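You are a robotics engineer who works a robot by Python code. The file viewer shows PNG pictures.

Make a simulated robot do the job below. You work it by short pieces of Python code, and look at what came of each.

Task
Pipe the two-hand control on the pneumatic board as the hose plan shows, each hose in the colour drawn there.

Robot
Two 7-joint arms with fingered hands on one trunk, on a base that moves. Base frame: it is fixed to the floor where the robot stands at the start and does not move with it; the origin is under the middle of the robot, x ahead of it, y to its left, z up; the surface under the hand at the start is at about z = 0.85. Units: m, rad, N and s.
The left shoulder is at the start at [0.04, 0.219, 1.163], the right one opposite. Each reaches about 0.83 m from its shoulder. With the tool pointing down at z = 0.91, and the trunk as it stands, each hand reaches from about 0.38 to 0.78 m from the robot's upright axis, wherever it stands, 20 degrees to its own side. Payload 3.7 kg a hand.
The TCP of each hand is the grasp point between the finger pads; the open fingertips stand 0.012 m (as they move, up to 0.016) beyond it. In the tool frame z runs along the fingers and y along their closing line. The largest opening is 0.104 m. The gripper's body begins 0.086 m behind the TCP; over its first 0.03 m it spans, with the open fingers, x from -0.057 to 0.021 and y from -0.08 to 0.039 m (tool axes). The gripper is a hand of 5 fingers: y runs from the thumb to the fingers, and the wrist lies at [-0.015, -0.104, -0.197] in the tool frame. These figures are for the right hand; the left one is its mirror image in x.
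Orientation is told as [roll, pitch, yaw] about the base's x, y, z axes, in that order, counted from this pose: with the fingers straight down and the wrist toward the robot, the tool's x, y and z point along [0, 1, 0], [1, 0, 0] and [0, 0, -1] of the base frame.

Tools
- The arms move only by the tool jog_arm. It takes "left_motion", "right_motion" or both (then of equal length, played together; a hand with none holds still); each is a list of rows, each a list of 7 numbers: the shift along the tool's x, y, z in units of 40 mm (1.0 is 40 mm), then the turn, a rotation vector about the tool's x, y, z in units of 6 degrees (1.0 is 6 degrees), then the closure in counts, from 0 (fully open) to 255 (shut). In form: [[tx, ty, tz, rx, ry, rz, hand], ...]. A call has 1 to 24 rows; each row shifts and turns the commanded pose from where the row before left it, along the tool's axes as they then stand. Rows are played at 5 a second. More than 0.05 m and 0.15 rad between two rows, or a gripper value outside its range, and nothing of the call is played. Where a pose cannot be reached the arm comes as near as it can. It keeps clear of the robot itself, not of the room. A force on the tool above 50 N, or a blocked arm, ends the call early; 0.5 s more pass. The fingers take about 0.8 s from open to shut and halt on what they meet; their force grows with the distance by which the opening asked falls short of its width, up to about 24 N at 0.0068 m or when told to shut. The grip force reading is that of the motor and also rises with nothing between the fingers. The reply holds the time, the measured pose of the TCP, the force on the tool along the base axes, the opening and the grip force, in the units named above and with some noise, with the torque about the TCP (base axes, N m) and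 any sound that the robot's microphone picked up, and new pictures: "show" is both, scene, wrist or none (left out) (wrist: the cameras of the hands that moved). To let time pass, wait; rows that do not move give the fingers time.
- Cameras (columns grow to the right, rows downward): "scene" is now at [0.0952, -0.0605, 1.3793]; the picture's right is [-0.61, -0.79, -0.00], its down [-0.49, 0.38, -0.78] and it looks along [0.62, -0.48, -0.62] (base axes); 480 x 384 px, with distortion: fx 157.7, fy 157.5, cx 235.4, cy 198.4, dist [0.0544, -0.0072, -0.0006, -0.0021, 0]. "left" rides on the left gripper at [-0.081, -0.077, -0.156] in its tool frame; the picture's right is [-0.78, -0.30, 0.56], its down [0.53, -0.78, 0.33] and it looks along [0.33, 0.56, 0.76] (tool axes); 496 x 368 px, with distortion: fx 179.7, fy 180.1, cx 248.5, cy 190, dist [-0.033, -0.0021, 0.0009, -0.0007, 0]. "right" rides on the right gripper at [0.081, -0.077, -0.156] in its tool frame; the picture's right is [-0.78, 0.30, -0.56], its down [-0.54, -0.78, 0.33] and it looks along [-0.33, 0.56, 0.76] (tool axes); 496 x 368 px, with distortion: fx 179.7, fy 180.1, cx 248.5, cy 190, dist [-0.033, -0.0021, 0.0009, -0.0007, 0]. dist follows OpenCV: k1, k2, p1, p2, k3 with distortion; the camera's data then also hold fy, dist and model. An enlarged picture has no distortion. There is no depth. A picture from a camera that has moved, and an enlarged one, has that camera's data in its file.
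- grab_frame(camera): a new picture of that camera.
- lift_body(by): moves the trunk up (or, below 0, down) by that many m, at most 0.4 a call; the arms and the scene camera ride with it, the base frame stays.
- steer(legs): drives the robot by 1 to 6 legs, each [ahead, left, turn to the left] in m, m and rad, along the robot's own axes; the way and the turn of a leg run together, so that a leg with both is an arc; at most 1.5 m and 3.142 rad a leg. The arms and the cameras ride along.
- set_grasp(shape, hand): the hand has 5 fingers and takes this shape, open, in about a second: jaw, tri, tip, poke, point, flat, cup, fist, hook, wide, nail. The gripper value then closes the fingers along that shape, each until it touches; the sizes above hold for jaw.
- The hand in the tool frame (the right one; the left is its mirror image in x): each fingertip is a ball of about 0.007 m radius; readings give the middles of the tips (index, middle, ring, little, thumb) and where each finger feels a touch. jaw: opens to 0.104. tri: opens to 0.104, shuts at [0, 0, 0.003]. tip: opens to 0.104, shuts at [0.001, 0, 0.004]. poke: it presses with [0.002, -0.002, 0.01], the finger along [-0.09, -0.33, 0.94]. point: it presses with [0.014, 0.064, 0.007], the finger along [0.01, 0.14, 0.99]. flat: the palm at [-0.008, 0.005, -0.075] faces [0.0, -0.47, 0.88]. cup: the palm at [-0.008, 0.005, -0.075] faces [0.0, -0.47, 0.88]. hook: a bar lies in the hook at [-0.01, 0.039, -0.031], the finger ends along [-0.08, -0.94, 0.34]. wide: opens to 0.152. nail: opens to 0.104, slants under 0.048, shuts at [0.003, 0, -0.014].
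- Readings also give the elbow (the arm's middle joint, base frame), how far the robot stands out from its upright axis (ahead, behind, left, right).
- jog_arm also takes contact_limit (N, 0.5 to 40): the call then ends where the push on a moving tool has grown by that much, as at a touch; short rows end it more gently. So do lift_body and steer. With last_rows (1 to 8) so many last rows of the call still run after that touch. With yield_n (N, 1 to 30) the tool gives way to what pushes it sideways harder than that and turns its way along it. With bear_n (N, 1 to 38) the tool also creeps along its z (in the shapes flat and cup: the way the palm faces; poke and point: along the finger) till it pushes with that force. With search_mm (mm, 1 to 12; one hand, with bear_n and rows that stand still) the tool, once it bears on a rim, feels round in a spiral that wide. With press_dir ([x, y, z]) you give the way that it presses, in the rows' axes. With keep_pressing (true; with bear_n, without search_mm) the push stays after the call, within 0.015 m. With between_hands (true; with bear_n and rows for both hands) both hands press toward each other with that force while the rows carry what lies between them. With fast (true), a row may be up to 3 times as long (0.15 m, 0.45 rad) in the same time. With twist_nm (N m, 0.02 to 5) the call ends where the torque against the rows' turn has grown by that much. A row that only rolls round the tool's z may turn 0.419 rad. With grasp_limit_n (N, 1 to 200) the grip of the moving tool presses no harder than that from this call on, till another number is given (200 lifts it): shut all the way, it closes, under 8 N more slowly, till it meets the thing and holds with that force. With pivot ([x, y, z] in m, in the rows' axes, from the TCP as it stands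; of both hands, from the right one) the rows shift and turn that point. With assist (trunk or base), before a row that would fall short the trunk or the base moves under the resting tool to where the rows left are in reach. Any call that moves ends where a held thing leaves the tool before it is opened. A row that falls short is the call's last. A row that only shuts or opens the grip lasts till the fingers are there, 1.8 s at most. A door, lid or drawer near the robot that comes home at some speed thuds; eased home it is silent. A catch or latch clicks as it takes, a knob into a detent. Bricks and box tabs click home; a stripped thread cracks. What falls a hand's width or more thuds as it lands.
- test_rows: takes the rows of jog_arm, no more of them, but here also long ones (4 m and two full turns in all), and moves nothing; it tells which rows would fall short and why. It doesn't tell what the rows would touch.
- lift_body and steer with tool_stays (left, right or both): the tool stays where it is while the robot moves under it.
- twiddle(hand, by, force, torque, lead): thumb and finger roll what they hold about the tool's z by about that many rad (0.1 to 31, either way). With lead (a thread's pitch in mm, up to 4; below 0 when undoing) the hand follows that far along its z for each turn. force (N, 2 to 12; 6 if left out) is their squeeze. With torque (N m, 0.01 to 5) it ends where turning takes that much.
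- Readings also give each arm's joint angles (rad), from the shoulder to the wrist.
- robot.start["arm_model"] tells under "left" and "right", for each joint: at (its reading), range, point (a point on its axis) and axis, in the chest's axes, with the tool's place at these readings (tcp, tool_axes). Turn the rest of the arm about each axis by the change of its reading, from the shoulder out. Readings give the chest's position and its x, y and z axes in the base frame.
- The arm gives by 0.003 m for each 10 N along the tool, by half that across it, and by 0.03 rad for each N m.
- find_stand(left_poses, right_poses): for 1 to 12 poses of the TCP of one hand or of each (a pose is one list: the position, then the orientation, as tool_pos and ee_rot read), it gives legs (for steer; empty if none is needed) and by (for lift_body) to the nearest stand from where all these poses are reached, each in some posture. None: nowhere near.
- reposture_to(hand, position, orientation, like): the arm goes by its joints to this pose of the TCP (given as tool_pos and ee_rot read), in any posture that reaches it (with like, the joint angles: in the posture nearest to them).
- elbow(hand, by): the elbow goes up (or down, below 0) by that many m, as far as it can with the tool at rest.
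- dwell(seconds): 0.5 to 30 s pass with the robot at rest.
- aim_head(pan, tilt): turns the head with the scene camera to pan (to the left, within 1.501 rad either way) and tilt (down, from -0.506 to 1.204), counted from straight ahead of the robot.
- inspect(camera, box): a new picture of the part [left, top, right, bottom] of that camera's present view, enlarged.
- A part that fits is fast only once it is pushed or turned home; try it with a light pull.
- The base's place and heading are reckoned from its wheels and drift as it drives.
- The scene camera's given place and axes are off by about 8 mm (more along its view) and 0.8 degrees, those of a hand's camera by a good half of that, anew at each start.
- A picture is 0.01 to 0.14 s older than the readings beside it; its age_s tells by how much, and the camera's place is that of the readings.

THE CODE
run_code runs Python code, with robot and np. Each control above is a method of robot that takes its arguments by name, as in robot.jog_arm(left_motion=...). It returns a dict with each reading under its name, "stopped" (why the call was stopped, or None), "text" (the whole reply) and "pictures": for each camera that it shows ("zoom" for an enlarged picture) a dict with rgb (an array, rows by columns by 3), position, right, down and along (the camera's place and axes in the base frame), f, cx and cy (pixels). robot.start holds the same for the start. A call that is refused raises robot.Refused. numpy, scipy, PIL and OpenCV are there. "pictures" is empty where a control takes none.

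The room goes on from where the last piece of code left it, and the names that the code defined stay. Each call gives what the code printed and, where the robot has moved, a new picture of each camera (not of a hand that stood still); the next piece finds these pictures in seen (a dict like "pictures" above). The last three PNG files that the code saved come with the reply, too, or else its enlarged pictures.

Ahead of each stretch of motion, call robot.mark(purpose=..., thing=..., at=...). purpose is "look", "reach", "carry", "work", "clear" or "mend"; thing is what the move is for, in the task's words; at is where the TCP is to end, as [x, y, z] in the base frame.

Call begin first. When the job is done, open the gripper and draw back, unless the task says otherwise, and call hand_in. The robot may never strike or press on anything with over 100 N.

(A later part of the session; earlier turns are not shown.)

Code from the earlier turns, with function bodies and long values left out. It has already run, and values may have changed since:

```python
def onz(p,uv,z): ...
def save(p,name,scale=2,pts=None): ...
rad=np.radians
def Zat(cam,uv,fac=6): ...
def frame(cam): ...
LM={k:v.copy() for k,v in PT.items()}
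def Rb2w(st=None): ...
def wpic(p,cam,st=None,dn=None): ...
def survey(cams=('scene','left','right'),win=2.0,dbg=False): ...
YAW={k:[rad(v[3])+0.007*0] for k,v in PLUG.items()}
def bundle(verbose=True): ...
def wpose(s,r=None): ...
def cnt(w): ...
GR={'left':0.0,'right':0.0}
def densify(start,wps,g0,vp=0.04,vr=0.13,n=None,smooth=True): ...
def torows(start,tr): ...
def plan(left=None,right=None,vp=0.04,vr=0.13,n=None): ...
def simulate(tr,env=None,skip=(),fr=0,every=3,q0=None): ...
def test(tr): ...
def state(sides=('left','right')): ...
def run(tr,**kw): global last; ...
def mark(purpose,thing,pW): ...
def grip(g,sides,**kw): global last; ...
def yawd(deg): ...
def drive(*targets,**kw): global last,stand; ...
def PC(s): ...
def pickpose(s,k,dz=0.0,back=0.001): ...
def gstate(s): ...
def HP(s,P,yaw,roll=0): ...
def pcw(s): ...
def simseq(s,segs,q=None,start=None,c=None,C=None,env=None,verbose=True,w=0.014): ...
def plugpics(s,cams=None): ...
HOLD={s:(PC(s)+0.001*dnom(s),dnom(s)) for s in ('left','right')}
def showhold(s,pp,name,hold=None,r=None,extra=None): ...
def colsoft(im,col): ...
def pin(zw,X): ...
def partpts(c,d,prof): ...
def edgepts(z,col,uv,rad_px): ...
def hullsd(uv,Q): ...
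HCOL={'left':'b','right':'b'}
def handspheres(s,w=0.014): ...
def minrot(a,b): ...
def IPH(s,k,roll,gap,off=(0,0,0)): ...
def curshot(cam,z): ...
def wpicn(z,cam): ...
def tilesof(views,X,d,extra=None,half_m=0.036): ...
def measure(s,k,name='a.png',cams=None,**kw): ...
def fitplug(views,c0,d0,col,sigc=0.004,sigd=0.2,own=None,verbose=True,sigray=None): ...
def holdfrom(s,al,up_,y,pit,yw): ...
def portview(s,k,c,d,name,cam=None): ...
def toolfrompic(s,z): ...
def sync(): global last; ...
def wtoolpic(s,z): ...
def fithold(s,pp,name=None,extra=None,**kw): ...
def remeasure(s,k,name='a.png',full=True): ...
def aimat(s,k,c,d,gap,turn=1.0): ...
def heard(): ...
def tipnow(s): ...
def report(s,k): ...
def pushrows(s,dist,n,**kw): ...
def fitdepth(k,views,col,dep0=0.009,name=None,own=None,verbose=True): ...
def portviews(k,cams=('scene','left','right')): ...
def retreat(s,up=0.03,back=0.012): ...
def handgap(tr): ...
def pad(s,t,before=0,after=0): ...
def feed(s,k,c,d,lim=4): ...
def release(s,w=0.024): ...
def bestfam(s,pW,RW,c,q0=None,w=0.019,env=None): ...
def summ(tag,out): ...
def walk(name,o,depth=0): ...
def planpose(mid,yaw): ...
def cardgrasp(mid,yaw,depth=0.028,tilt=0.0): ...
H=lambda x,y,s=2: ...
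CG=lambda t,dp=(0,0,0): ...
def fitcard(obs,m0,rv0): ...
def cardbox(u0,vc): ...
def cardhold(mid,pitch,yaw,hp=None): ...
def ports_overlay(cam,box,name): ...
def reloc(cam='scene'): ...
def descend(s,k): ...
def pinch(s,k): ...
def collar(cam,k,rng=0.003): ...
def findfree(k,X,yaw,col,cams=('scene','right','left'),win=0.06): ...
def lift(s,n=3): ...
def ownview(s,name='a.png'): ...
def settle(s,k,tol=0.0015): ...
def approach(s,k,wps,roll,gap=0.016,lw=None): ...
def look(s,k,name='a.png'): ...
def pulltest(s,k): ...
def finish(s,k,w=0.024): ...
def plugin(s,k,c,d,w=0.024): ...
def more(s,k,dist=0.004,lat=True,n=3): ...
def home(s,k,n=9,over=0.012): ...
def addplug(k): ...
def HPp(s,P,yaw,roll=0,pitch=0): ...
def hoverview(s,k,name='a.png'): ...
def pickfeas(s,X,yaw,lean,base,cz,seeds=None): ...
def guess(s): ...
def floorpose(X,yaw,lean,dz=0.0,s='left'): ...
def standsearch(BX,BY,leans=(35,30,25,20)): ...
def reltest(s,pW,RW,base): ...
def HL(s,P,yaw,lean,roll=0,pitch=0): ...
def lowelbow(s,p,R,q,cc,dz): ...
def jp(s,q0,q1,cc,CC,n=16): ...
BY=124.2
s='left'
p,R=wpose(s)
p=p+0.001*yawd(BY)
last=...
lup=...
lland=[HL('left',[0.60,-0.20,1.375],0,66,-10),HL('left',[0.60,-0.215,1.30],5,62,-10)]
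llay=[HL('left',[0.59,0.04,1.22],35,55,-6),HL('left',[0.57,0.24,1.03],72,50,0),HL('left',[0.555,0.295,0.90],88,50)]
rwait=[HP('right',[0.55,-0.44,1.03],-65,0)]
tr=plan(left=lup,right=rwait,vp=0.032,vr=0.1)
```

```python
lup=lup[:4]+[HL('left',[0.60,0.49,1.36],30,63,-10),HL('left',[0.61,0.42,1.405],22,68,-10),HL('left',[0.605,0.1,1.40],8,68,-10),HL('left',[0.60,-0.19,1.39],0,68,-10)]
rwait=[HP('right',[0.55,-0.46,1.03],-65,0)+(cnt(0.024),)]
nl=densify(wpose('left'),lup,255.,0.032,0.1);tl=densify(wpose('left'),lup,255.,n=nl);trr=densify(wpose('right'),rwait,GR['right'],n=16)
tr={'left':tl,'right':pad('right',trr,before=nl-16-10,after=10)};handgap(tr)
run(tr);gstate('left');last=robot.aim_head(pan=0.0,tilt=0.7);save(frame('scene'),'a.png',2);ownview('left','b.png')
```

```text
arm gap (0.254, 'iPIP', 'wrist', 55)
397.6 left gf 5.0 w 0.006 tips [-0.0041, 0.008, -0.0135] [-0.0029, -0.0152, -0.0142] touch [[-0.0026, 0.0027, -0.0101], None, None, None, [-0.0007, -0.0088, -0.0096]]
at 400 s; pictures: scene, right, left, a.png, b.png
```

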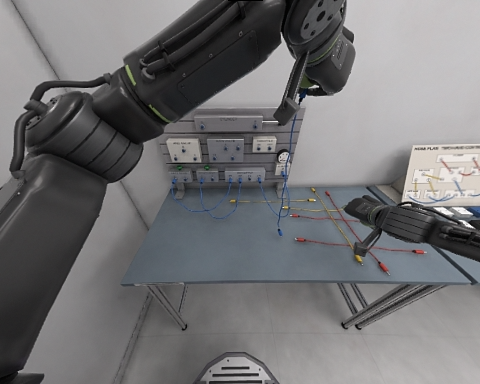

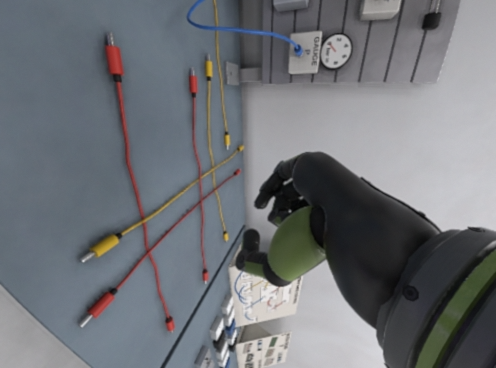

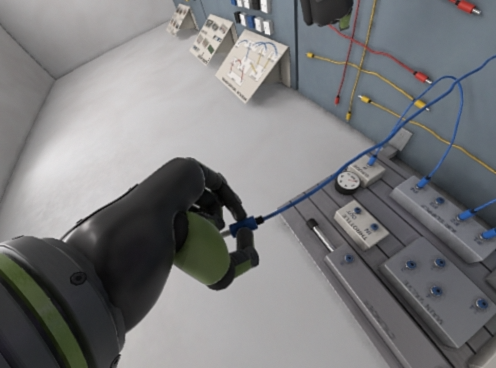

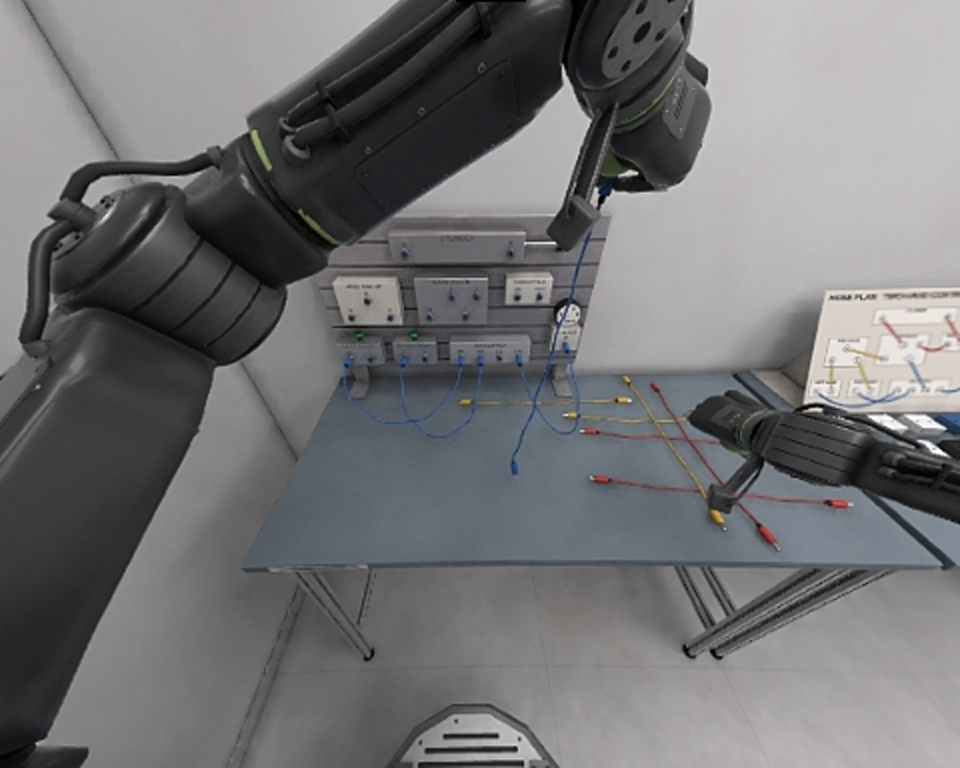

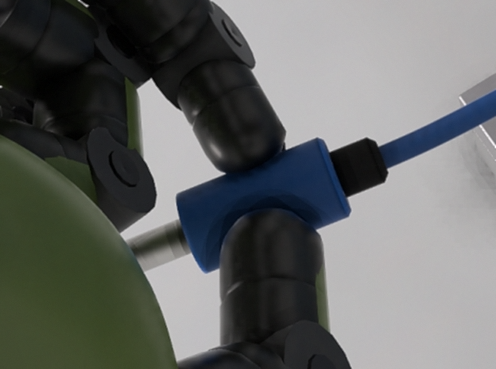

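```python
llay=[HL('left',[0.58,-0.225,1.335],4,62,-8),HL('left',[0.575,0.03,1.22],35,45,-5),HL('left',[0.565,0.225,1.03],72,25,0),HL('left',[0.555,0.29,0.90],88,12),HL('left',[0.555,0.295,0.867],88,10)]
tr=plan(left=llay,vp=0.036,vr=0.12);simulate(tr,every=0);run(tr);gstate('left');state(('left',));save(frame('scene'),'a.png',2);ownview('left','b.png')
```

```text
left worst (0.009, 'table', 'itip', 24)
409.0 left gf 5.6 w 0.0058 tips [-0.0041, 0.0076, -0.0129] [-0.0018, -0.0154, -0.0148] touch [[-0.0013, 0.0034, -0.0088], None, None, None, [-0.0029, -0.0098, -0.0093]]
left p [0.5569 0.2983 0.8524] d [ 0.0281  0.8195 -0.5724] F [-0.3  0.7  0.5] w 0.0058 gf 5.6 
   q [ 1.26  1.11 -1.77  1.87  0.56 -0.92  1.12] el [0.259 0.469 1.17 ] (0.0951, 'table', 'flange')
t 409.0 chest [ 0.0693 -0.027   1.2233] stopped None {'left_touch': [[-0.0013, 0.0034, -0.0088], None, None, None, [-0.0029, -0.0098, -0.0093]]}
at 410 s; pictures: scene, left, a.png, b.png
```

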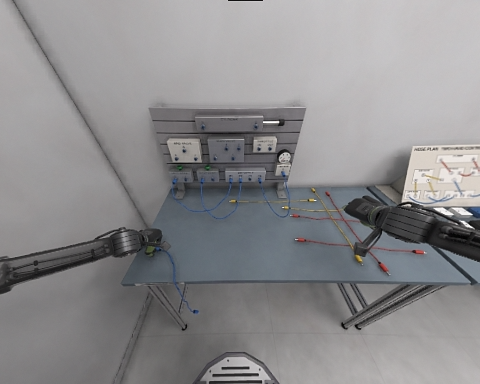

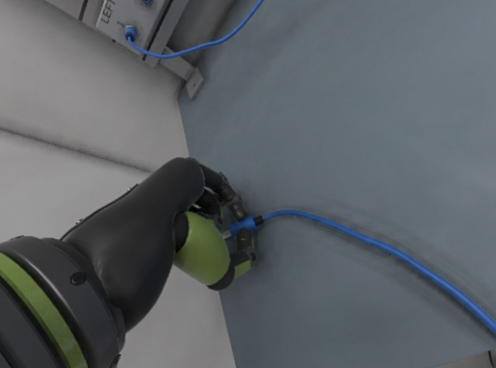

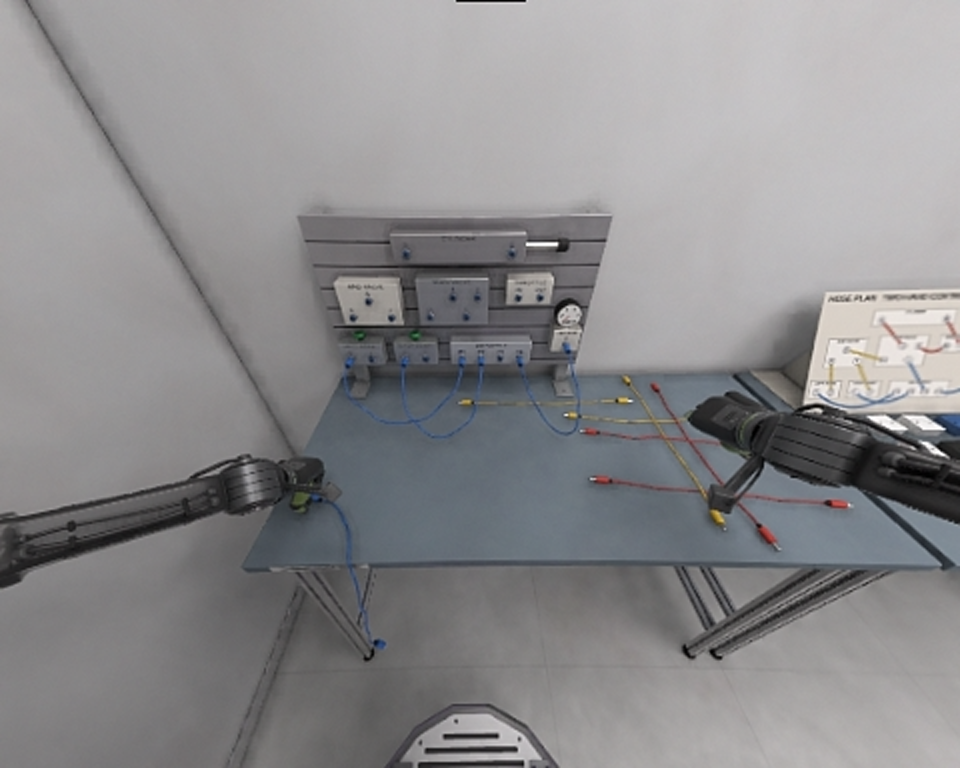

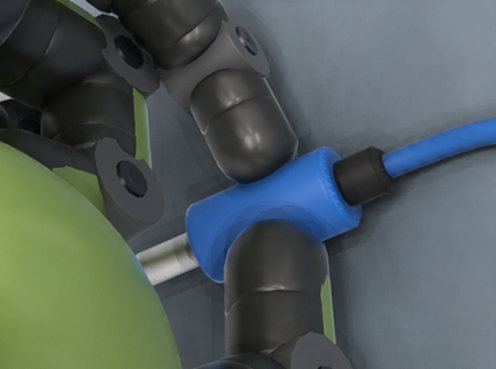

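```python
s='left';sync();P=pcw(s);print(P);mark('mend','blue hose: seat its plug in the fingers',np.r_[P[:2],0.85])
run({s:[HL(s,[P[0],P[1],P[2]-(P[2]-0.8555)*(i+1)/5],88,10)+(255.,) for i in range(5)]},contact_limit=9,grasp_limit_n=4);sync();gstate(s);print(pcw(s),np.round(Rb2w()@last[s+'_contact_force'],1));ownview(s,'a.png')
```

```text
[0.5539 0.2939 0.8657]
STOPPED stopped in row 5 (left hand): the force on the tool changed by as much as was asked; the commanded pose now lies on the row's line, as far along as the tool got
413.4 left gf 4.3 w 0.0067 tips [-0.0037, 0.0068, -0.0132] [-0.0018, -0.0154, -0.0148] touch [[-0.0019, 0.0034, -0.0107], None, None, None, [-0.0008, -0.0107, -0.011]]
[0.5558 0.2921 0.8616] [0.5 0.8 3.1]
at 413 s; pictures: scene, left, a.png
```

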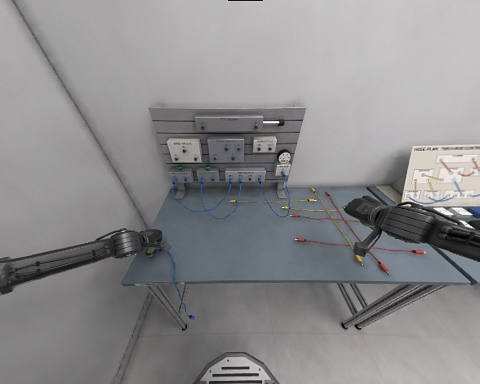

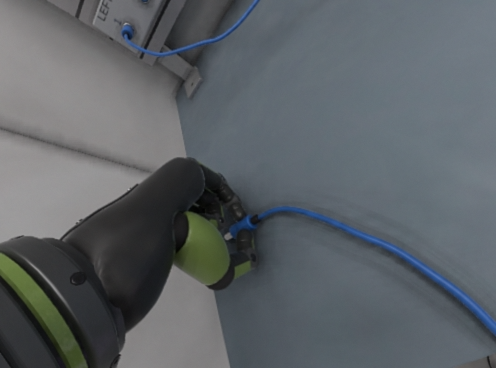

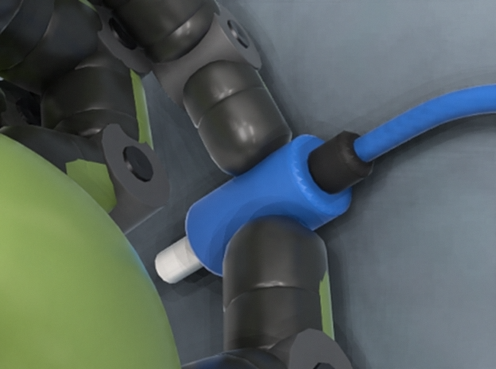

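```python
sync();P=pcw(s);t=[HL(s,[P[0],P[1]-0.002*(i+1)/7,P[2]+0.0003],88,10+37*(i+1)/7)+(255.,) for i in range(7)]
run({s:t});sync();gstate(s);print(pcw(s),np.round(Rb2w()@last[s+'_contact_force'],1));ownview(s,'a.png')
```

```text
415.2 left gf 4.1 w 0.0066 tips [-0.0041, 0.008, -0.0131] [-0.0017, -0.0162, -0.0147] touch [[-0.0018, 0.0027, -0.0101], None, None, None, [-0.0018, -0.0092, -0.0111]]
[0.5553 0.2897 0.861 ] [-0.5  0.4  3. ]
at 415 s; pictures: scene, left, a.png
```

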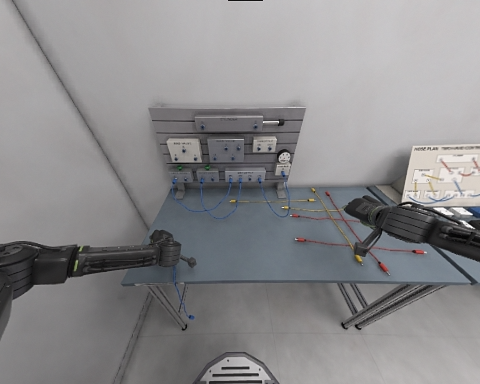

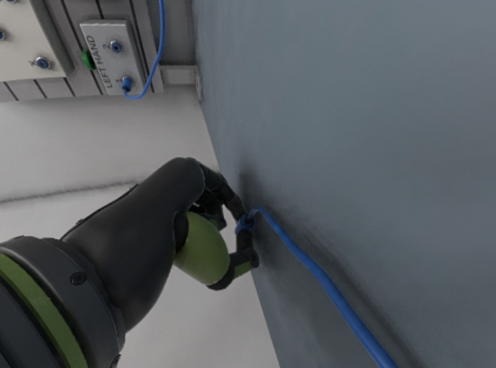

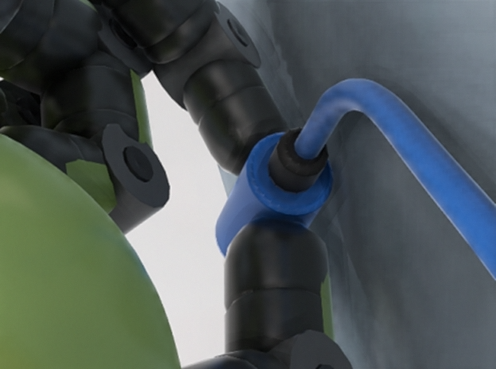

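```python
td=[-float(np.sin(rad(47))),0.0,float(np.cos(rad(47)))];g=cnt(0.0125)
last=robot.jog_arm(left_motion=[[td[0]*0.05,0,td[2]*0.05,0,0,0,g],[td[0]*0.06,0,td[2]*0.06,0,0,0,g],[0,0,0,0,0,0,255.],[0,0,0,0,0,0,255.]],grasp_limit_n=10);GR[s]=255.
sync();gstate(s);print(last['stopped'],pcw(s),np.round(Rb2w()@last[s+'_contact_force'],1));ownview(s,'a.png')
```

```text
416.9 left gf 9.8 w 0.008 tips [-0.0038, 0.0099, -0.0131] [-0.0022, -0.014, -0.0153] touch [[-0.0041, 0.0043, -0.0086], None, None, None, [-0.0019, -0.0087, -0.0121]]
None [0.5555 0.2903 0.8592] [-1.3  2.5  9.9]
at 417 s; pictures: scene, a.png
```

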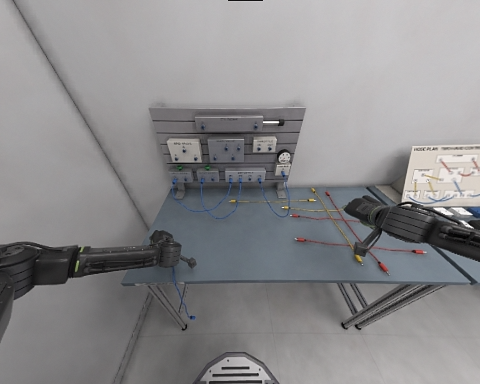

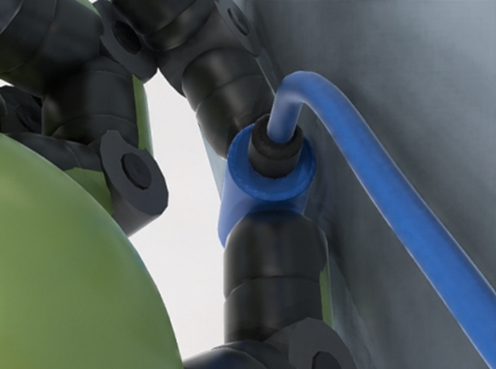

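```python
mark('mend','blue hose: bring its loose end onto the table',np.array([0.68,0.2,1.335]))
lift(s,3);ownview(s,'b.png')
up1=[HL(s,[0.58,0.285,1.0],68,50,-5),HL(s,[0.64,0.245,1.21],20,60,-15),HL(s,[0.68,0.21,1.335],-30,66,-25)]
dn1=[HL(s,[0.66,0.03,1.215],-55,58,-28),HL(s,[0.62,-0.10,1.02],-45,46,-22)]
q=simseq(s,[up1,dn1,('drive',0.145,-0.01),[HP(s,[0.79,-0.105,1.0],-10,-8),IPH(s,'P3',-5,0.016)],[IPH(s,'P3',-5,-0.018)]],w=0.012)
```

```text
418.7 left gf 5.2 w 0.0084 tips [-0.0041, 0.0083, -0.013] [-0.0024, -0.0164, -0.0148] touch [[-0.0015, 0.0039, -0.011], None, None, None, [-0.0026, -0.0099, -0.0143]]
  left n20 [ 1.98  0.81 -1.44  1.12  2.24 -1.26 -2.32] el [0.32 0.41 1.32] min|q6| 0.83 lim 0.41 dq 0.24 e 0.000 (0.0379, 'table', 'itip') (0.0677, 'table', 'cam')
  left n14 [ 1.66  0.28 -1.82  1.41  1.94 -0.66 -1.81] el [0.42 0.26 1.24] min|q6| 0.66 lim 0.58 dq 0.10 e 0.000 (0.1575, 'table', 'itip') (0.1578, 'wall', 'elbow')
  drive -> [ 0.21 -0.04  1.22] (0.0704, 'reP2', 'tIP')
  left n9 [ 1.79  0.08 -2.23  1.26  1.58 -0.21 -0.54] el [0.57 0.19 1.28] min|q6| 0.20 lim 0.32 dq 0.37 e 0.000 (0.0115, 'reP2', 'tIP') (0.0751, 'fitm1', 'flange')
  left n3 [ 1.65  0.08 -2.03  1.05  1.81 -0.35 -0.97] el [0.57 0.19 1.24] min|q6| 0.26 lim 0.40 dq 0.17 e 0.000 (0.0031, 'fitP3', 'ttip') (0.0435, 'fitm1', 'flange')
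at 419 s; pictures: scene, left, b.png
```

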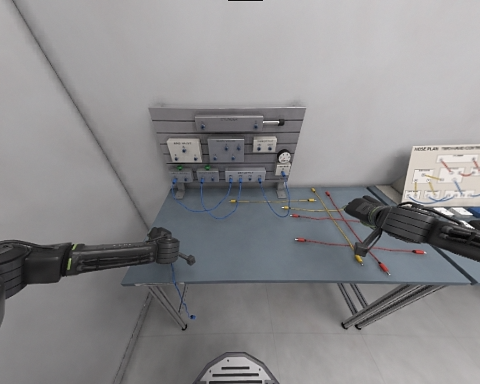

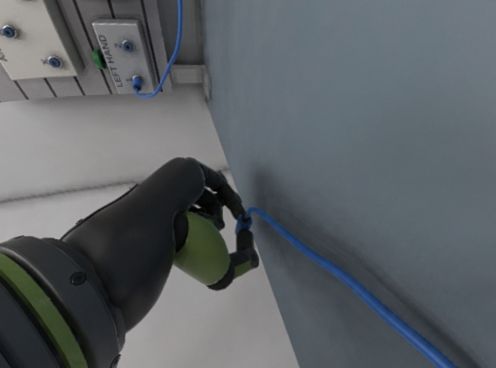

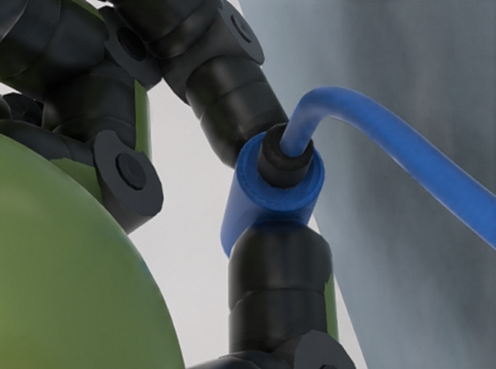

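```python
t1=densify(wpose(s),up1[:2],255.,n=15);t2=densify(up1[1],up1[2:],255.,n=9)
run({s:t1+t2});gstate(s);print(np.round(Rb2w()@last[s+'_contact_force'],1));save(frame('scene'),'a.png',2);ownview(s,'b.png')
```

```text
426.0 left gf 5.6 w 0.0091 tips [-0.0052, 0.0082, -0.0143] [-0.001, -0.0156, -0.0129] touch [[0.0004, 0.0029, -0.0087], None, None, None, [0.0025, -0.0101, -0.0081]]
[0.1 0.5 0.6]
at 427 s; pictures: scene, left, a.png, b.png
```

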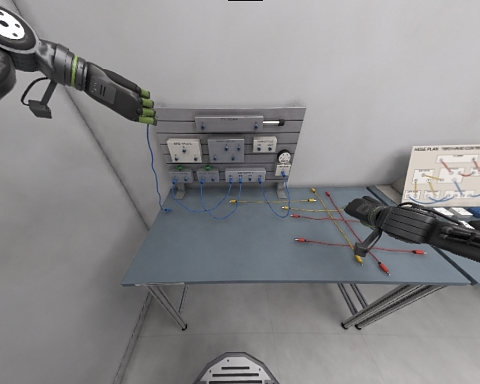

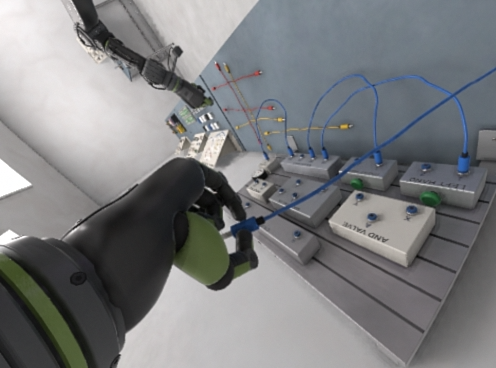

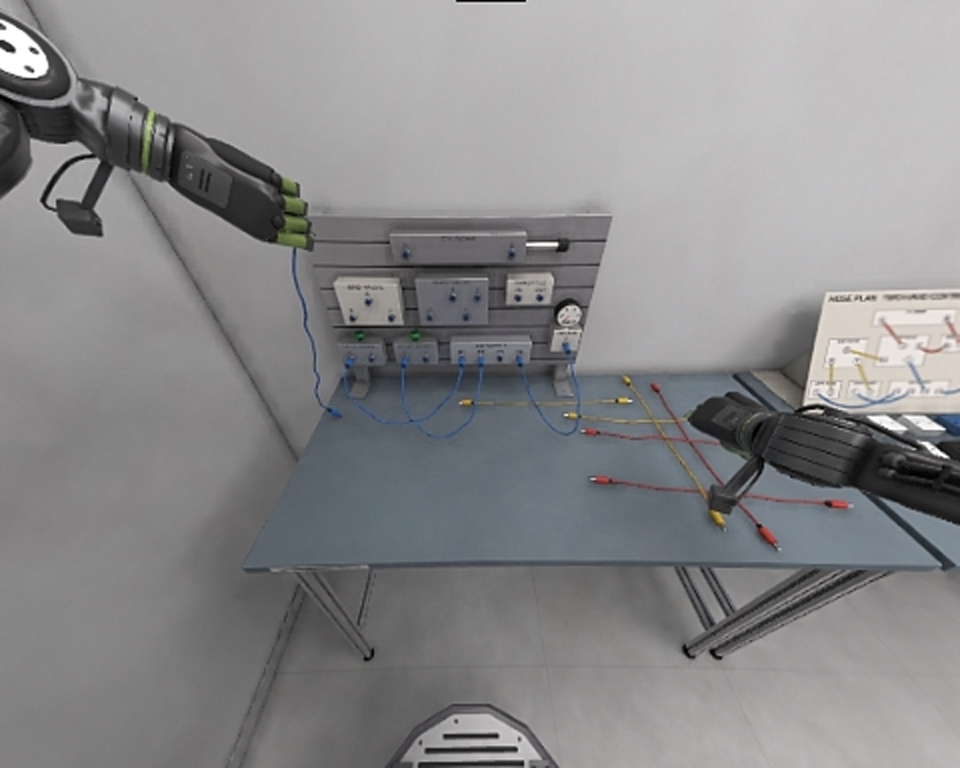

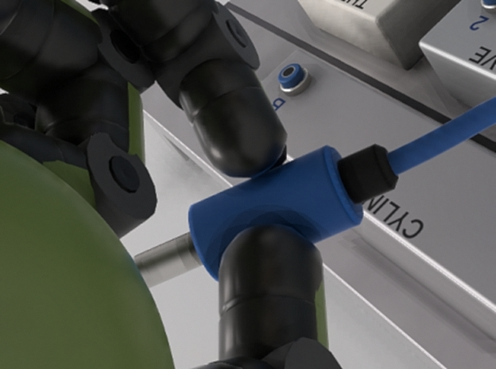

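```python
for yw in (-45,-25):
    dn1=[HL(s,[0.59,0.06,1.24],-35,62,-25),HL(s,[0.555,-0.13,1.04],yw,42,-18),HL(s,[0.55,-0.225,0.90],yw,18,-3),HL(s,[0.55,-0.23,0.866],yw,12,0)]
    q=simseq(s,[[w] for w in dn1],w=0.012);tr=plan(left=dn1,vp=0.036,vr=0.12);handgap(tr);test(tr)
save(Zat('scene',(172,215),3),'a.png',2)
```

```text
left n7 [ 1.92  0.85 -1.53  1.8   1.99 -0.88 -1.83] el [0.32 0.42 1.3 ] min|q6| 0.88 lim 0.67 dq 0.13 e 0.000 (0.2186, 'cyl', 'ttip') (0.1414, 'wall', 'elbow')
  left n10 [ 1.7   0.27 -1.77  1.6   1.8  -0.69 -1.47] el [0.42 0.26 1.26] min|q6| 0.69 lim 0.67 dq 0.08 e 0.000 (0.1783, 'table', 'itip') (0.1532, 'wall', 'elbow')
  left n7 [ 1.33 -0.28 -1.7   0.62  2.13 -1.06 -1.78] el [0.4  0.09 1.15] min|q6| 0.70 lim 0.12 dq 0.21 e 0.000 (0.0414, 'table', 'itip') (0.1307, 'table', 'flange')
  left n3 [ 1.24 -0.38 -1.62  0.22  2.11 -1.24 -1.95] el [0.38 0.06 1.13] min|q6| 1.13 lim 0.02 dq 0.25 e 0.063 (0.0008, 'table', 'itip') (0.0889, 'table', 'flange')
arm gap (0.146, 'palm2', 'iMCP', 19)
left hand would fall short: row 21, 22 (row 21: joint 2 at its end (1 is at the shoulder); short by 0.007 m and 0.017 rad; the last pose is in reach with the trunk moved by -0.1 m; with assist the robot looks for a place from which the rows are in reach)
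left fingertips at the last pose, as now bent (base frame): [[0.445, -0.372, 0.864], [0.456, -0.369, 0.911], [0.465, -0.381, 0.921], [0.471, -0.389, 0.929], [0.466, -0.361, 0.867]]
  left n7 [ 1.92  0.85 -1.53  1.8   1.99 -0.88 -1.83] el [0.32 0.42 1.3 ] min|q6| 0.88 lim 0.67 dq 0.13 e 0.000 (0.2186, 'cyl', 'ttip') (0.1414, 'wall', 'elbow')
  left n9 [ 1.8   0.21 -1.88  1.7   1.37 -0.64 -0.69] el [0.42 0.24 1.29] min|q6| 0.64 lim 0.62 dq 0.17 e 0.000 (0.1783, 'table', 'itip') (0.1536, 'wall', 'elbow')
  left n7 [ 1.36 -0.15 -1.74  0.95  1.88 -0.77 -1.2 ] el [0.41 0.13 1.15] min|q6| 0.63 lim 0.25 dq 0.15 e 0.000 (0.0414, 'table', 'itip') (0.1307, 'table', 'flange')
  left n3 [ 1.25 -0.26 -1.67  0.66  1.98 -0.89 -1.4 ] el [0.4  0.09 1.13] min|q6| 0.81 lim 0.15 dq 0.11 e 0.000 (0.008, 'table', 'itip') (0.0955, 'table', 'flange')
arm gap (0.146, 'palm1', 'cam', 17)
every row is in reach
left fingertips at the last pose, as now bent (base frame): [[0.446, -0.376, 0.866], [0.456, -0.369, 0.911], [0.468, -0.377, 0.922], [0.477, -0.383, 0.929], [0.463, -0.358, 0.867]]
at 429 s; pictures: scene, a.png
```

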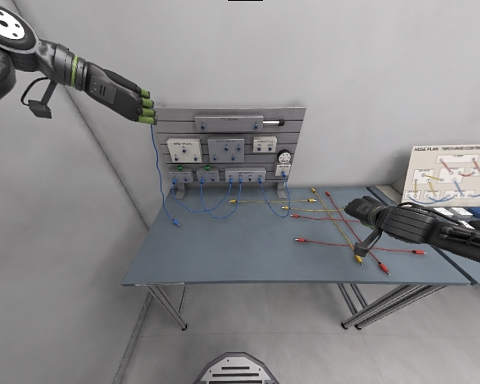

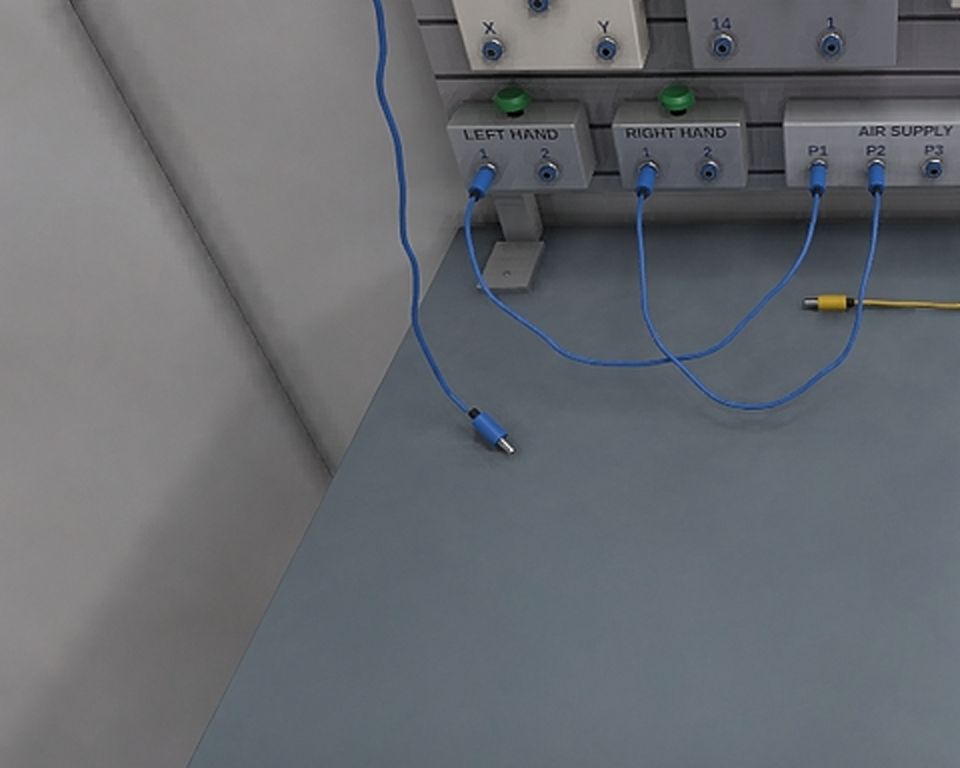

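```python
mark('mend','blue hose: lay it along the front of the table',np.array([0.575,-0.2,0.86]))
dn1=[HL(s,[0.63,0.08,1.335],-35,66,-25),HL(s,[0.60,-0.04,1.30],-38,66,-25),HL(s,[0.59,-0.19,1.17],-38,60,-22)]
dn2=[HL(s,[0.58,-0.21,1.02],-35,45,-15),HL(s,[0.575,-0.205,0.90],-30,20,-3),HL(s,[0.575,-0.20,0.868],-30,14,0)]
q=simseq(s,[dn1,dn2],w=0.012);tr=plan(left=dn1,vp=0.03,vr=0.12);run(tr);gstate(s);save(frame('scene'),'a.png',2);ownview(s,'b.png')
```

```text
left n14 [ 1.91  0.16 -1.74  1.5   1.76 -0.56 -1.4 ] el [0.41 0.22 1.33] min|q6| 0.56 lim 0.56 dq 0.09 e 0.000 (0.2183, 'cyl', 'ttip') (0.1562, 'wall', 'elbow')
  left n11 [ 1.28 -0.23 -1.72  0.57  2.15 -0.96 -1.64] el [0.4  0.1  1.13] min|q6| 0.50 lim 0.17 dq 0.19 e 0.000 (0.01, 'table', 'itip') (0.0972, 'table', 'flange')
433.5 left gf 5.9 w 0.0089 tips [-0.0052, 0.0082, -0.0143] [-0.0014, -0.0157, -0.0152] touch [[0.0013, 0.0034, -0.0077], None, None, None, [0.002, -0.01, -0.0075]]
at 434 s; pictures: scene, left, a.png, b.png
```

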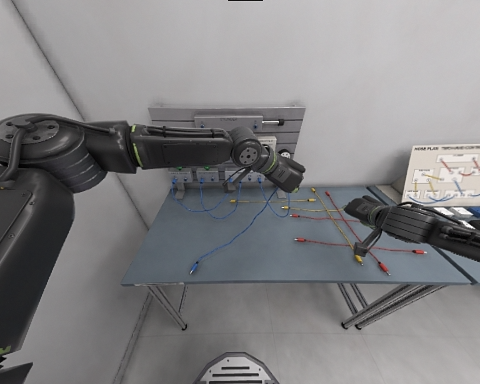

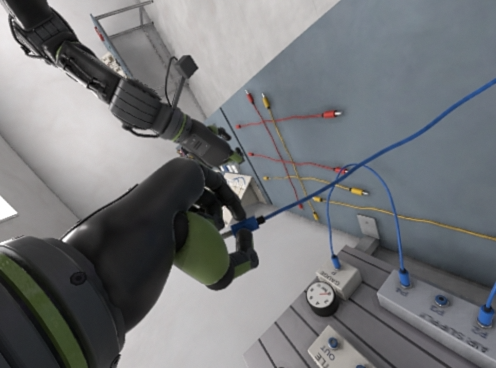

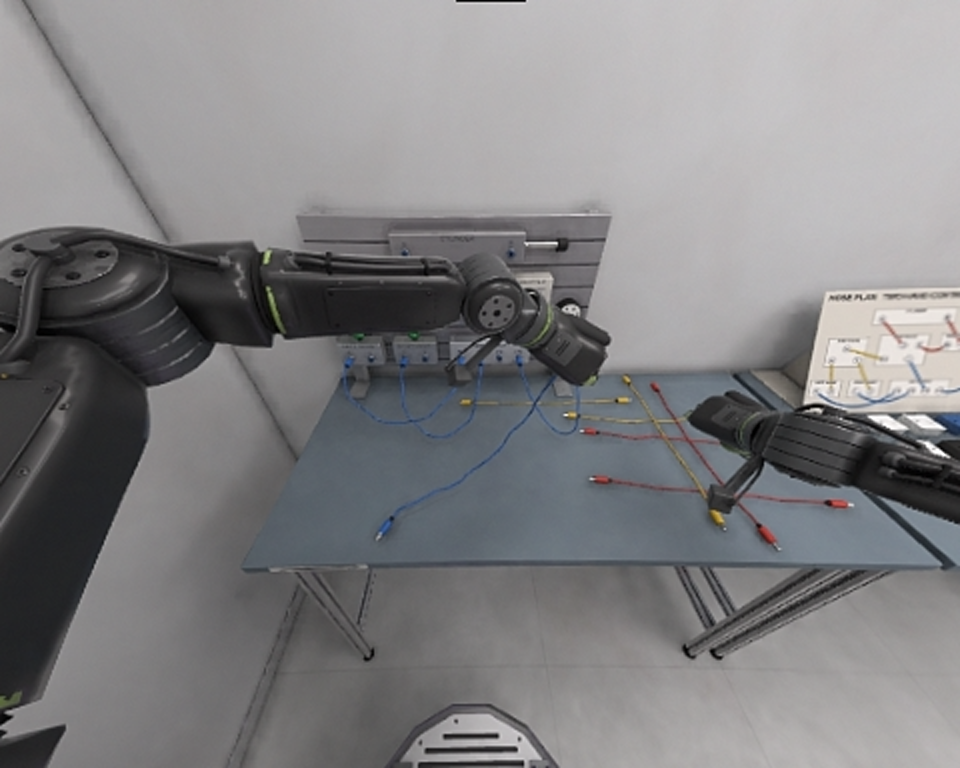

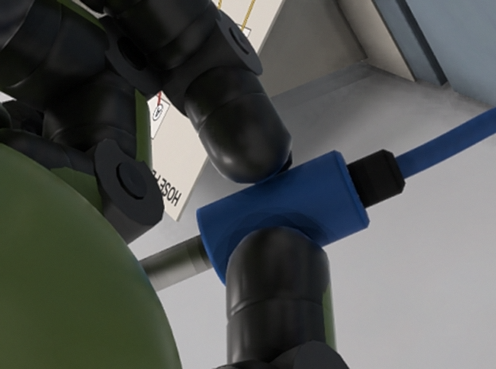

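```python
drive((0.185,-0.12,0.0));gstate(s)
dn2=[HL(s,[0.685,-0.335,1.03],-35,48,-18),HL(s,[0.66,-0.345,0.91],-32,22,-4),HL(s,[0.655,-0.34,0.868],-32,15,0)]
tr=plan(left=dn2,vp=0.036,vr=0.12);simulate(tr,every=0);handgap(tr);t_=robot.test_rows(left_motion=torows(wpose(s),tr['left']))['text'];print(t_[:250])
if last[s+'_grip_width']>0.004 and t_.startswith('every'): run(tr)
gstate(s);save(frame('scene'),'a.png',2);ownview(s,'b.png')
```

```text
legs [[ 0.115 -0.091  0.001]]
at [ 0.1874 -0.1243  1.2225] 0.005957163761129082 None
438.1 left gf 5.3 w 0.0089 tips [-0.0052, 0.0082, -0.0143] [-0.0014, -0.0157, -0.0152] touch [[0.0012, 0.0043, -0.0086], None, None, None, [0.0018, -0.0104, -0.0086]]
left worst (0.01, 'table', 'itip', 11)
arm gap (0.096, 'lPIP', 'palm1', 5)
every row is in reach
left fingertips at the last pose, as now bent (base frame): [[0.519, -0.509, 0.868], [0.527, -0.503, 0.914], [0.538, -0.511, 0.925], [0.546, -0.518, 0.933], [0.537, -0.494, 0.87]]
441.2 left gf 5.2 w 0.0089 tips [-0.0052, 0.0082, -0.0143] [-0.0014, -0.0157, -0.0152] touch [[0.0, 0.0031, -0.0073], None, None, None, [-0.0007, -0.0097, -0.0088]]
at 442 s; pictures: scene, right, left, a.png, b.png
```

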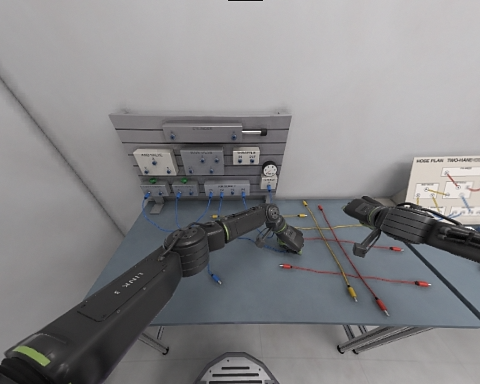

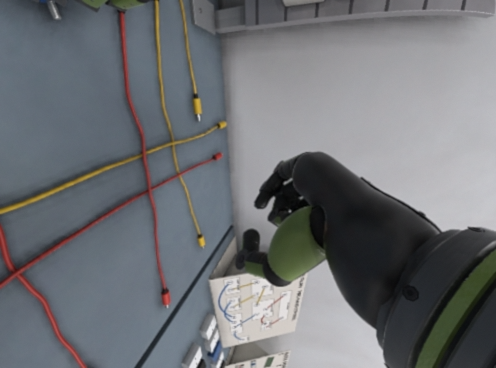

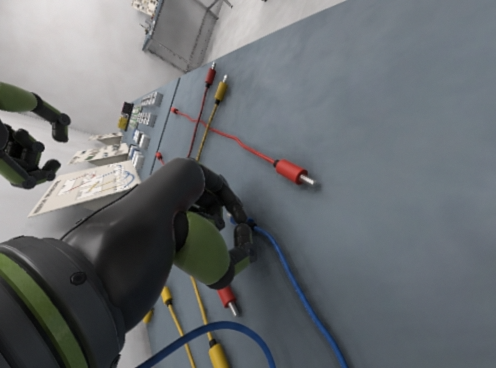

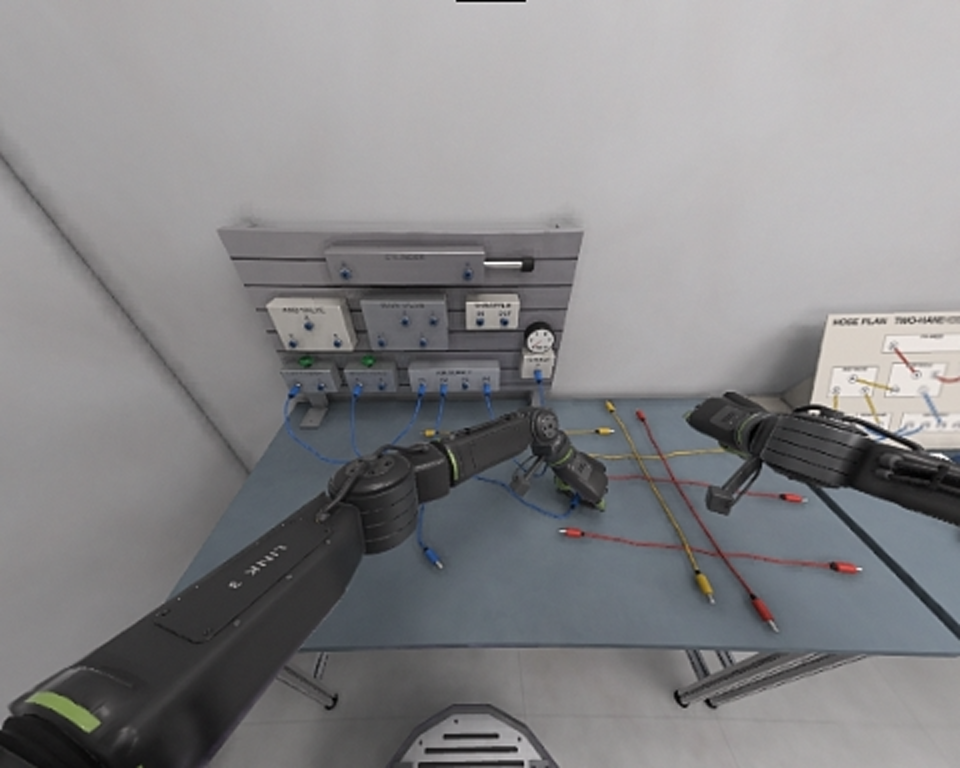

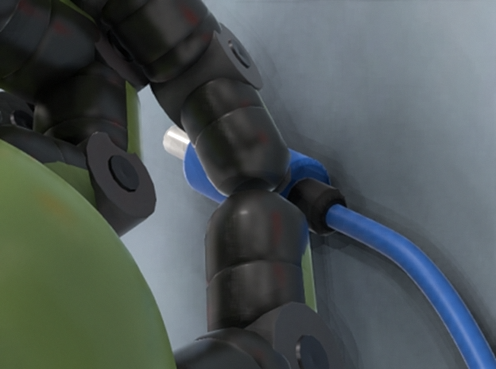

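```python
mark('clear','blue hose',np.array([0.62,0.12,1.05]))
p,R=wpose(s);lw=[(p+[0,0,0.04],R,cnt(0.024)),HL(s,[0.64,-0.15,1.0],-10,35,-12),HL(s,[0.63,0.12,1.05],40,45,-5)]
tr=plan(left=lw,vp=0.045,vr=0.13);simulate(tr,every=0);run(tr,grasp_limit_n=10);survey(('scene',),win=2.5);bundle(False);sync();state();save(frame('scene'),'a.png',2);save(Zat('scene',(250,262),3),'b.png',2)
```

```text
left worst (0.0283, 'table', 'itip', 0)
scene 14 ['aA', 'aX', 'aY', 'm14', 'L2', 'R2', 'cA', 'm4', 'm2', 'm1', 'tI', 'P3', 'cB', 'tO']
left p [0.6381 0.1265 1.041 ] d [0.7703 0.6376 0.003 ] F [0.1 0.  0.2] w 0.0239 gf 0.0 
   q [ 1.56  1.16 -1.66  2.4   0.61 -1.21  0.26] el [0.368 0.385 1.22 ] (0.1796, 'wall', 'elbow')
right p [ 0.6725 -0.5585  1.0216] d [ 0.4246 -0.9054  0.0041] F [ 0.8  0.  -0.1] w 0.0236 gf 0.1 
   q [ 1.92  1.42 -2.14  2.1   0.51 -0.98  0.39] el [ 0.288 -0.647  1.237] (0.2097, 'table', 'cam')
t 445.9 chest [ 0.1847 -0.1189  1.2244] stopped None {}
at 446 s; pictures: scene, left, a.png, b.png
```

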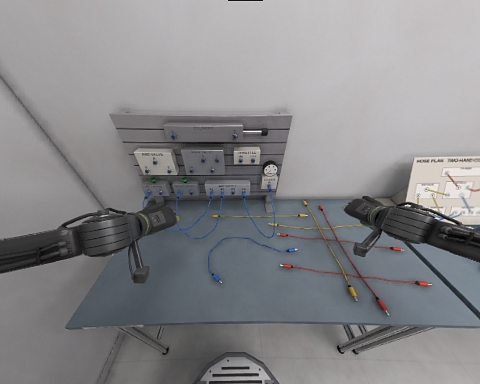

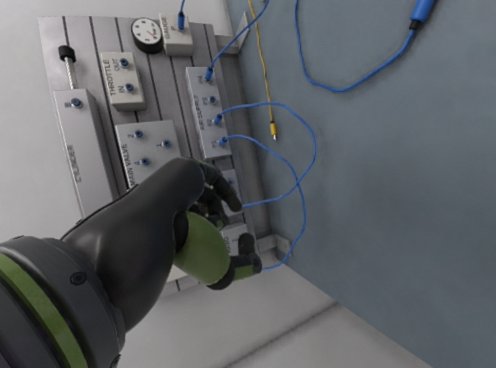

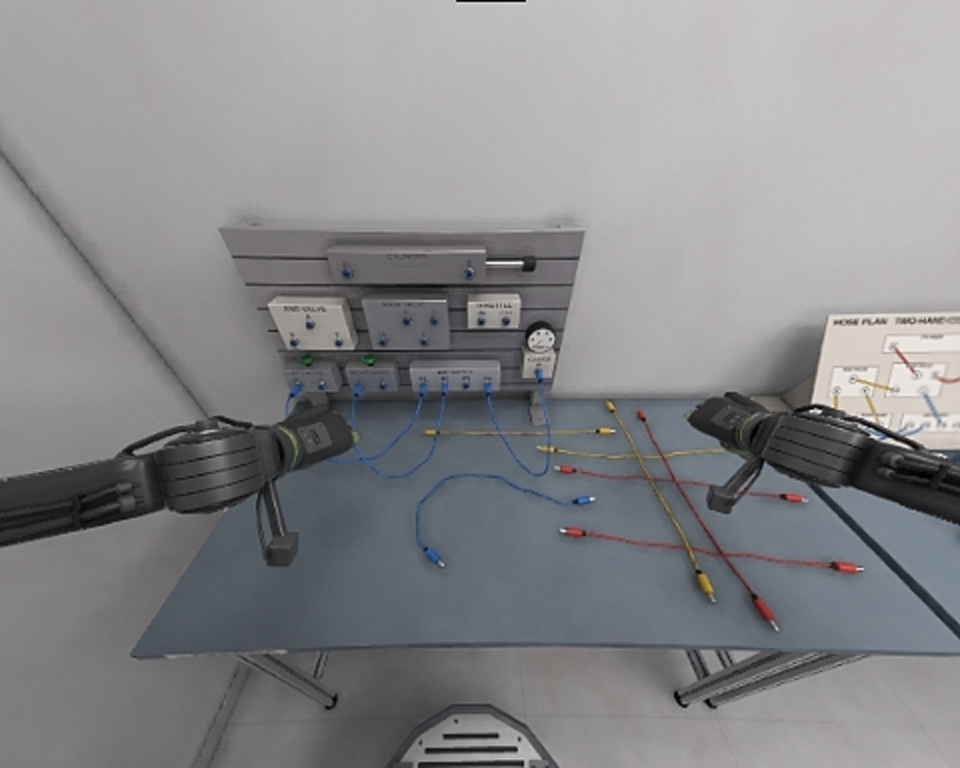

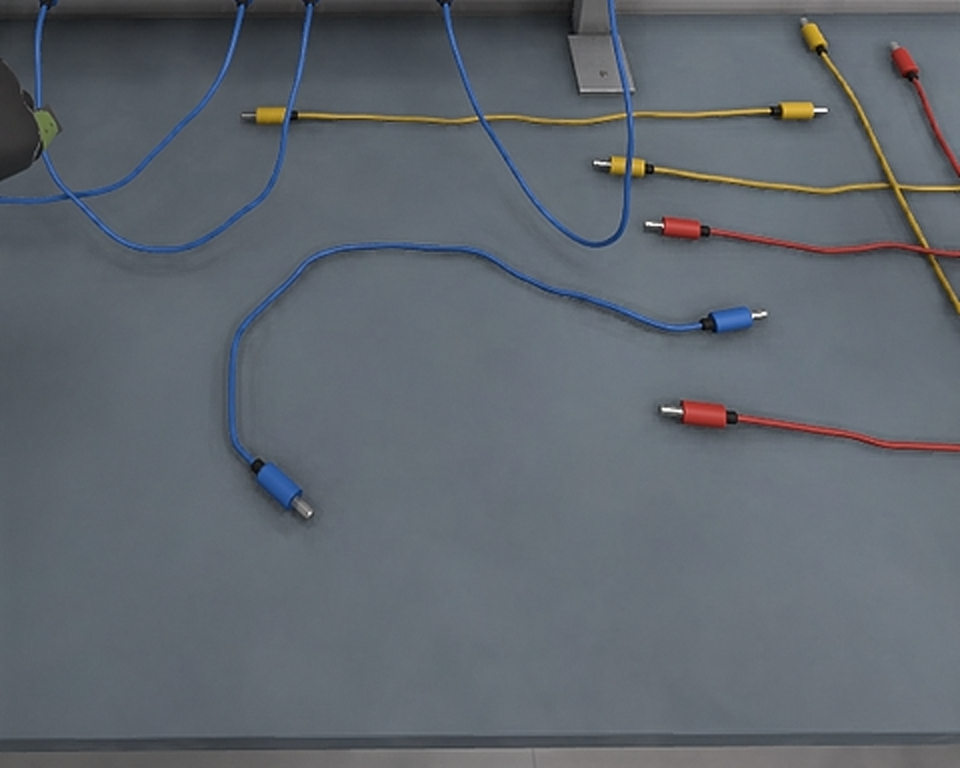

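```python
fs=wpic(frame('scene'),'scene')
findfree('Ba',onz(fs,H(433,557),0.8577),rad(-140),'b',cams=('scene',),win=0.03);findfree('Bb',onz(fs,H(583,500),0.8577),rad(-80),'b',cams=('scene',),win=0.03)
mark('reach','blue hose (first plug)',pickpose('right','Ba2')[0])
drive((0.265,-0.02,0.0));survey(('scene',),win=2.5);bundle(False);sync()
findfree('Ba',LM['Ba2'],YAW['Ba2'][0],'b',cams=('scene',),win=0.03);findfree('Bb',LM['Bb2'],YAW['Bb2'][0],'b',cams=('scene',),win=0.03)
HOLD['right']=holdfrom('right',2.5,-1.5,0,7,-2)
LIDLE=HP('left',[0.77,0.31,1.15],-5,-30)
toB=[HP('right',[0.68,-0.25,0.98],-85),HP('right',[0.60,-0.10,0.93],-120),pickpose('right','Ba2',0.04),pickpose('right','Ba2',0.008)]
onB=[HP('right',[0.60,-0.10,0.90],-110),HP('right',[0.67,-0.12,0.94],-70,-2),HP('right',[0.73,-0.12,0.975],-35,-5),HP('right',[0.79,-0.112,0.99],-10,-6),IPH('right','P3',-6,0.016)]
q=simseq('right',[toB,onB,[IPH('right','P3',-6,-0.018)]],w=0.012)
tr=plan(left=[LIDLE],right=toB,vp=0.045,vr=0.125);simulate(tr,every=0);handgap(tr);test(tr)
```

```text
scene [ 0.5479 -0.0513  0.8577] -129.9 rms 0.26 size 0.25
Ba2 [ 0.5479 -0.0513  0.8577] [-129.8688]
scene [ 0.6565 -0.3504  0.8577] -79.2 rms 0.22 size -0.09
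Bb2 [ 0.6565 -0.3504  0.8577] [-79.1606]
legs [[ 0.08   0.099 -0.003]]
at [ 0.2661 -0.0159  1.2253] 0.0008700166550596045 None
scene 14 ['aA', 'aX', 'aY', 'm14', 'L2', 'R2', 'cA', 'm4', 'm2', 'm1', 'tI', 'P3', 'cB', 'tO']
scene [ 0.548  -0.0512  0.8577] -130.0 rms 0.17 size 0.2
Ba2 [ 0.548  -0.0512  0.8577] [-129.9832]
scene [ 0.6564 -0.3504  0.8577] -78.5 rms 0.38 size -0.27
Bb2 [ 0.6564 -0.3504  0.8577] [-78.531]
  right n15 [ 1.42 -0.28 -2.19  1.52  1.6  -1.95  2.28] el [ 0.6  -0.13  1.17] min|q6| 1.04 lim 0.02 dq 0.26 e 0.000 (0.008, 'table', 'itip') (0.0441, 'table', 'cam')
  right n20 [ 2.05  0.42 -2.55  1.68  0.17  0.02  0.88] el [ 0.57 -0.35  1.35] min|q6| 0.02 lim 0.02 dq 0.24 e 0.009 (0.0136, 'table', 'itip') (0.0497, 'table', 'cam')
  right n3 [ 2.    0.37 -2.55  1.51  0.1   0.12  0.96] el [ 0.58 -0.34  1.33] min|q6| 0.05 lim 0.02 dq 0.06 e 0.008 (0.0028, 'fitP3', 'ttip') (0.0454, 'fittI', 'flange')
left worst (0.0616, 'wall', 'elbow', 8)
right worst (0.008, 'table', 'itip', 14)
arm gap (0.189, 'iMCP', 'wrist', 11)
every row is in reach
left fingertips at the last pose, as now bent (base frame): [[0.796, 0.079, 1.139], [0.783, 0.089, 1.178], [0.786, 0.082, 1.195], [0.787, 0.075, 1.206], [0.806, 0.112, 1.159]]
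right fingertips at the last pose, as now bent (base frame): [[0.511, -0.214, 0.866], [0.51, -0.186, 0.898], [0.503, -0.187, 0.914], [0.501, -0.188, 0.927], [0.489, -0.183, 0.867]]
at 448 s; pictures: scene, right, left, s_loc.png
```

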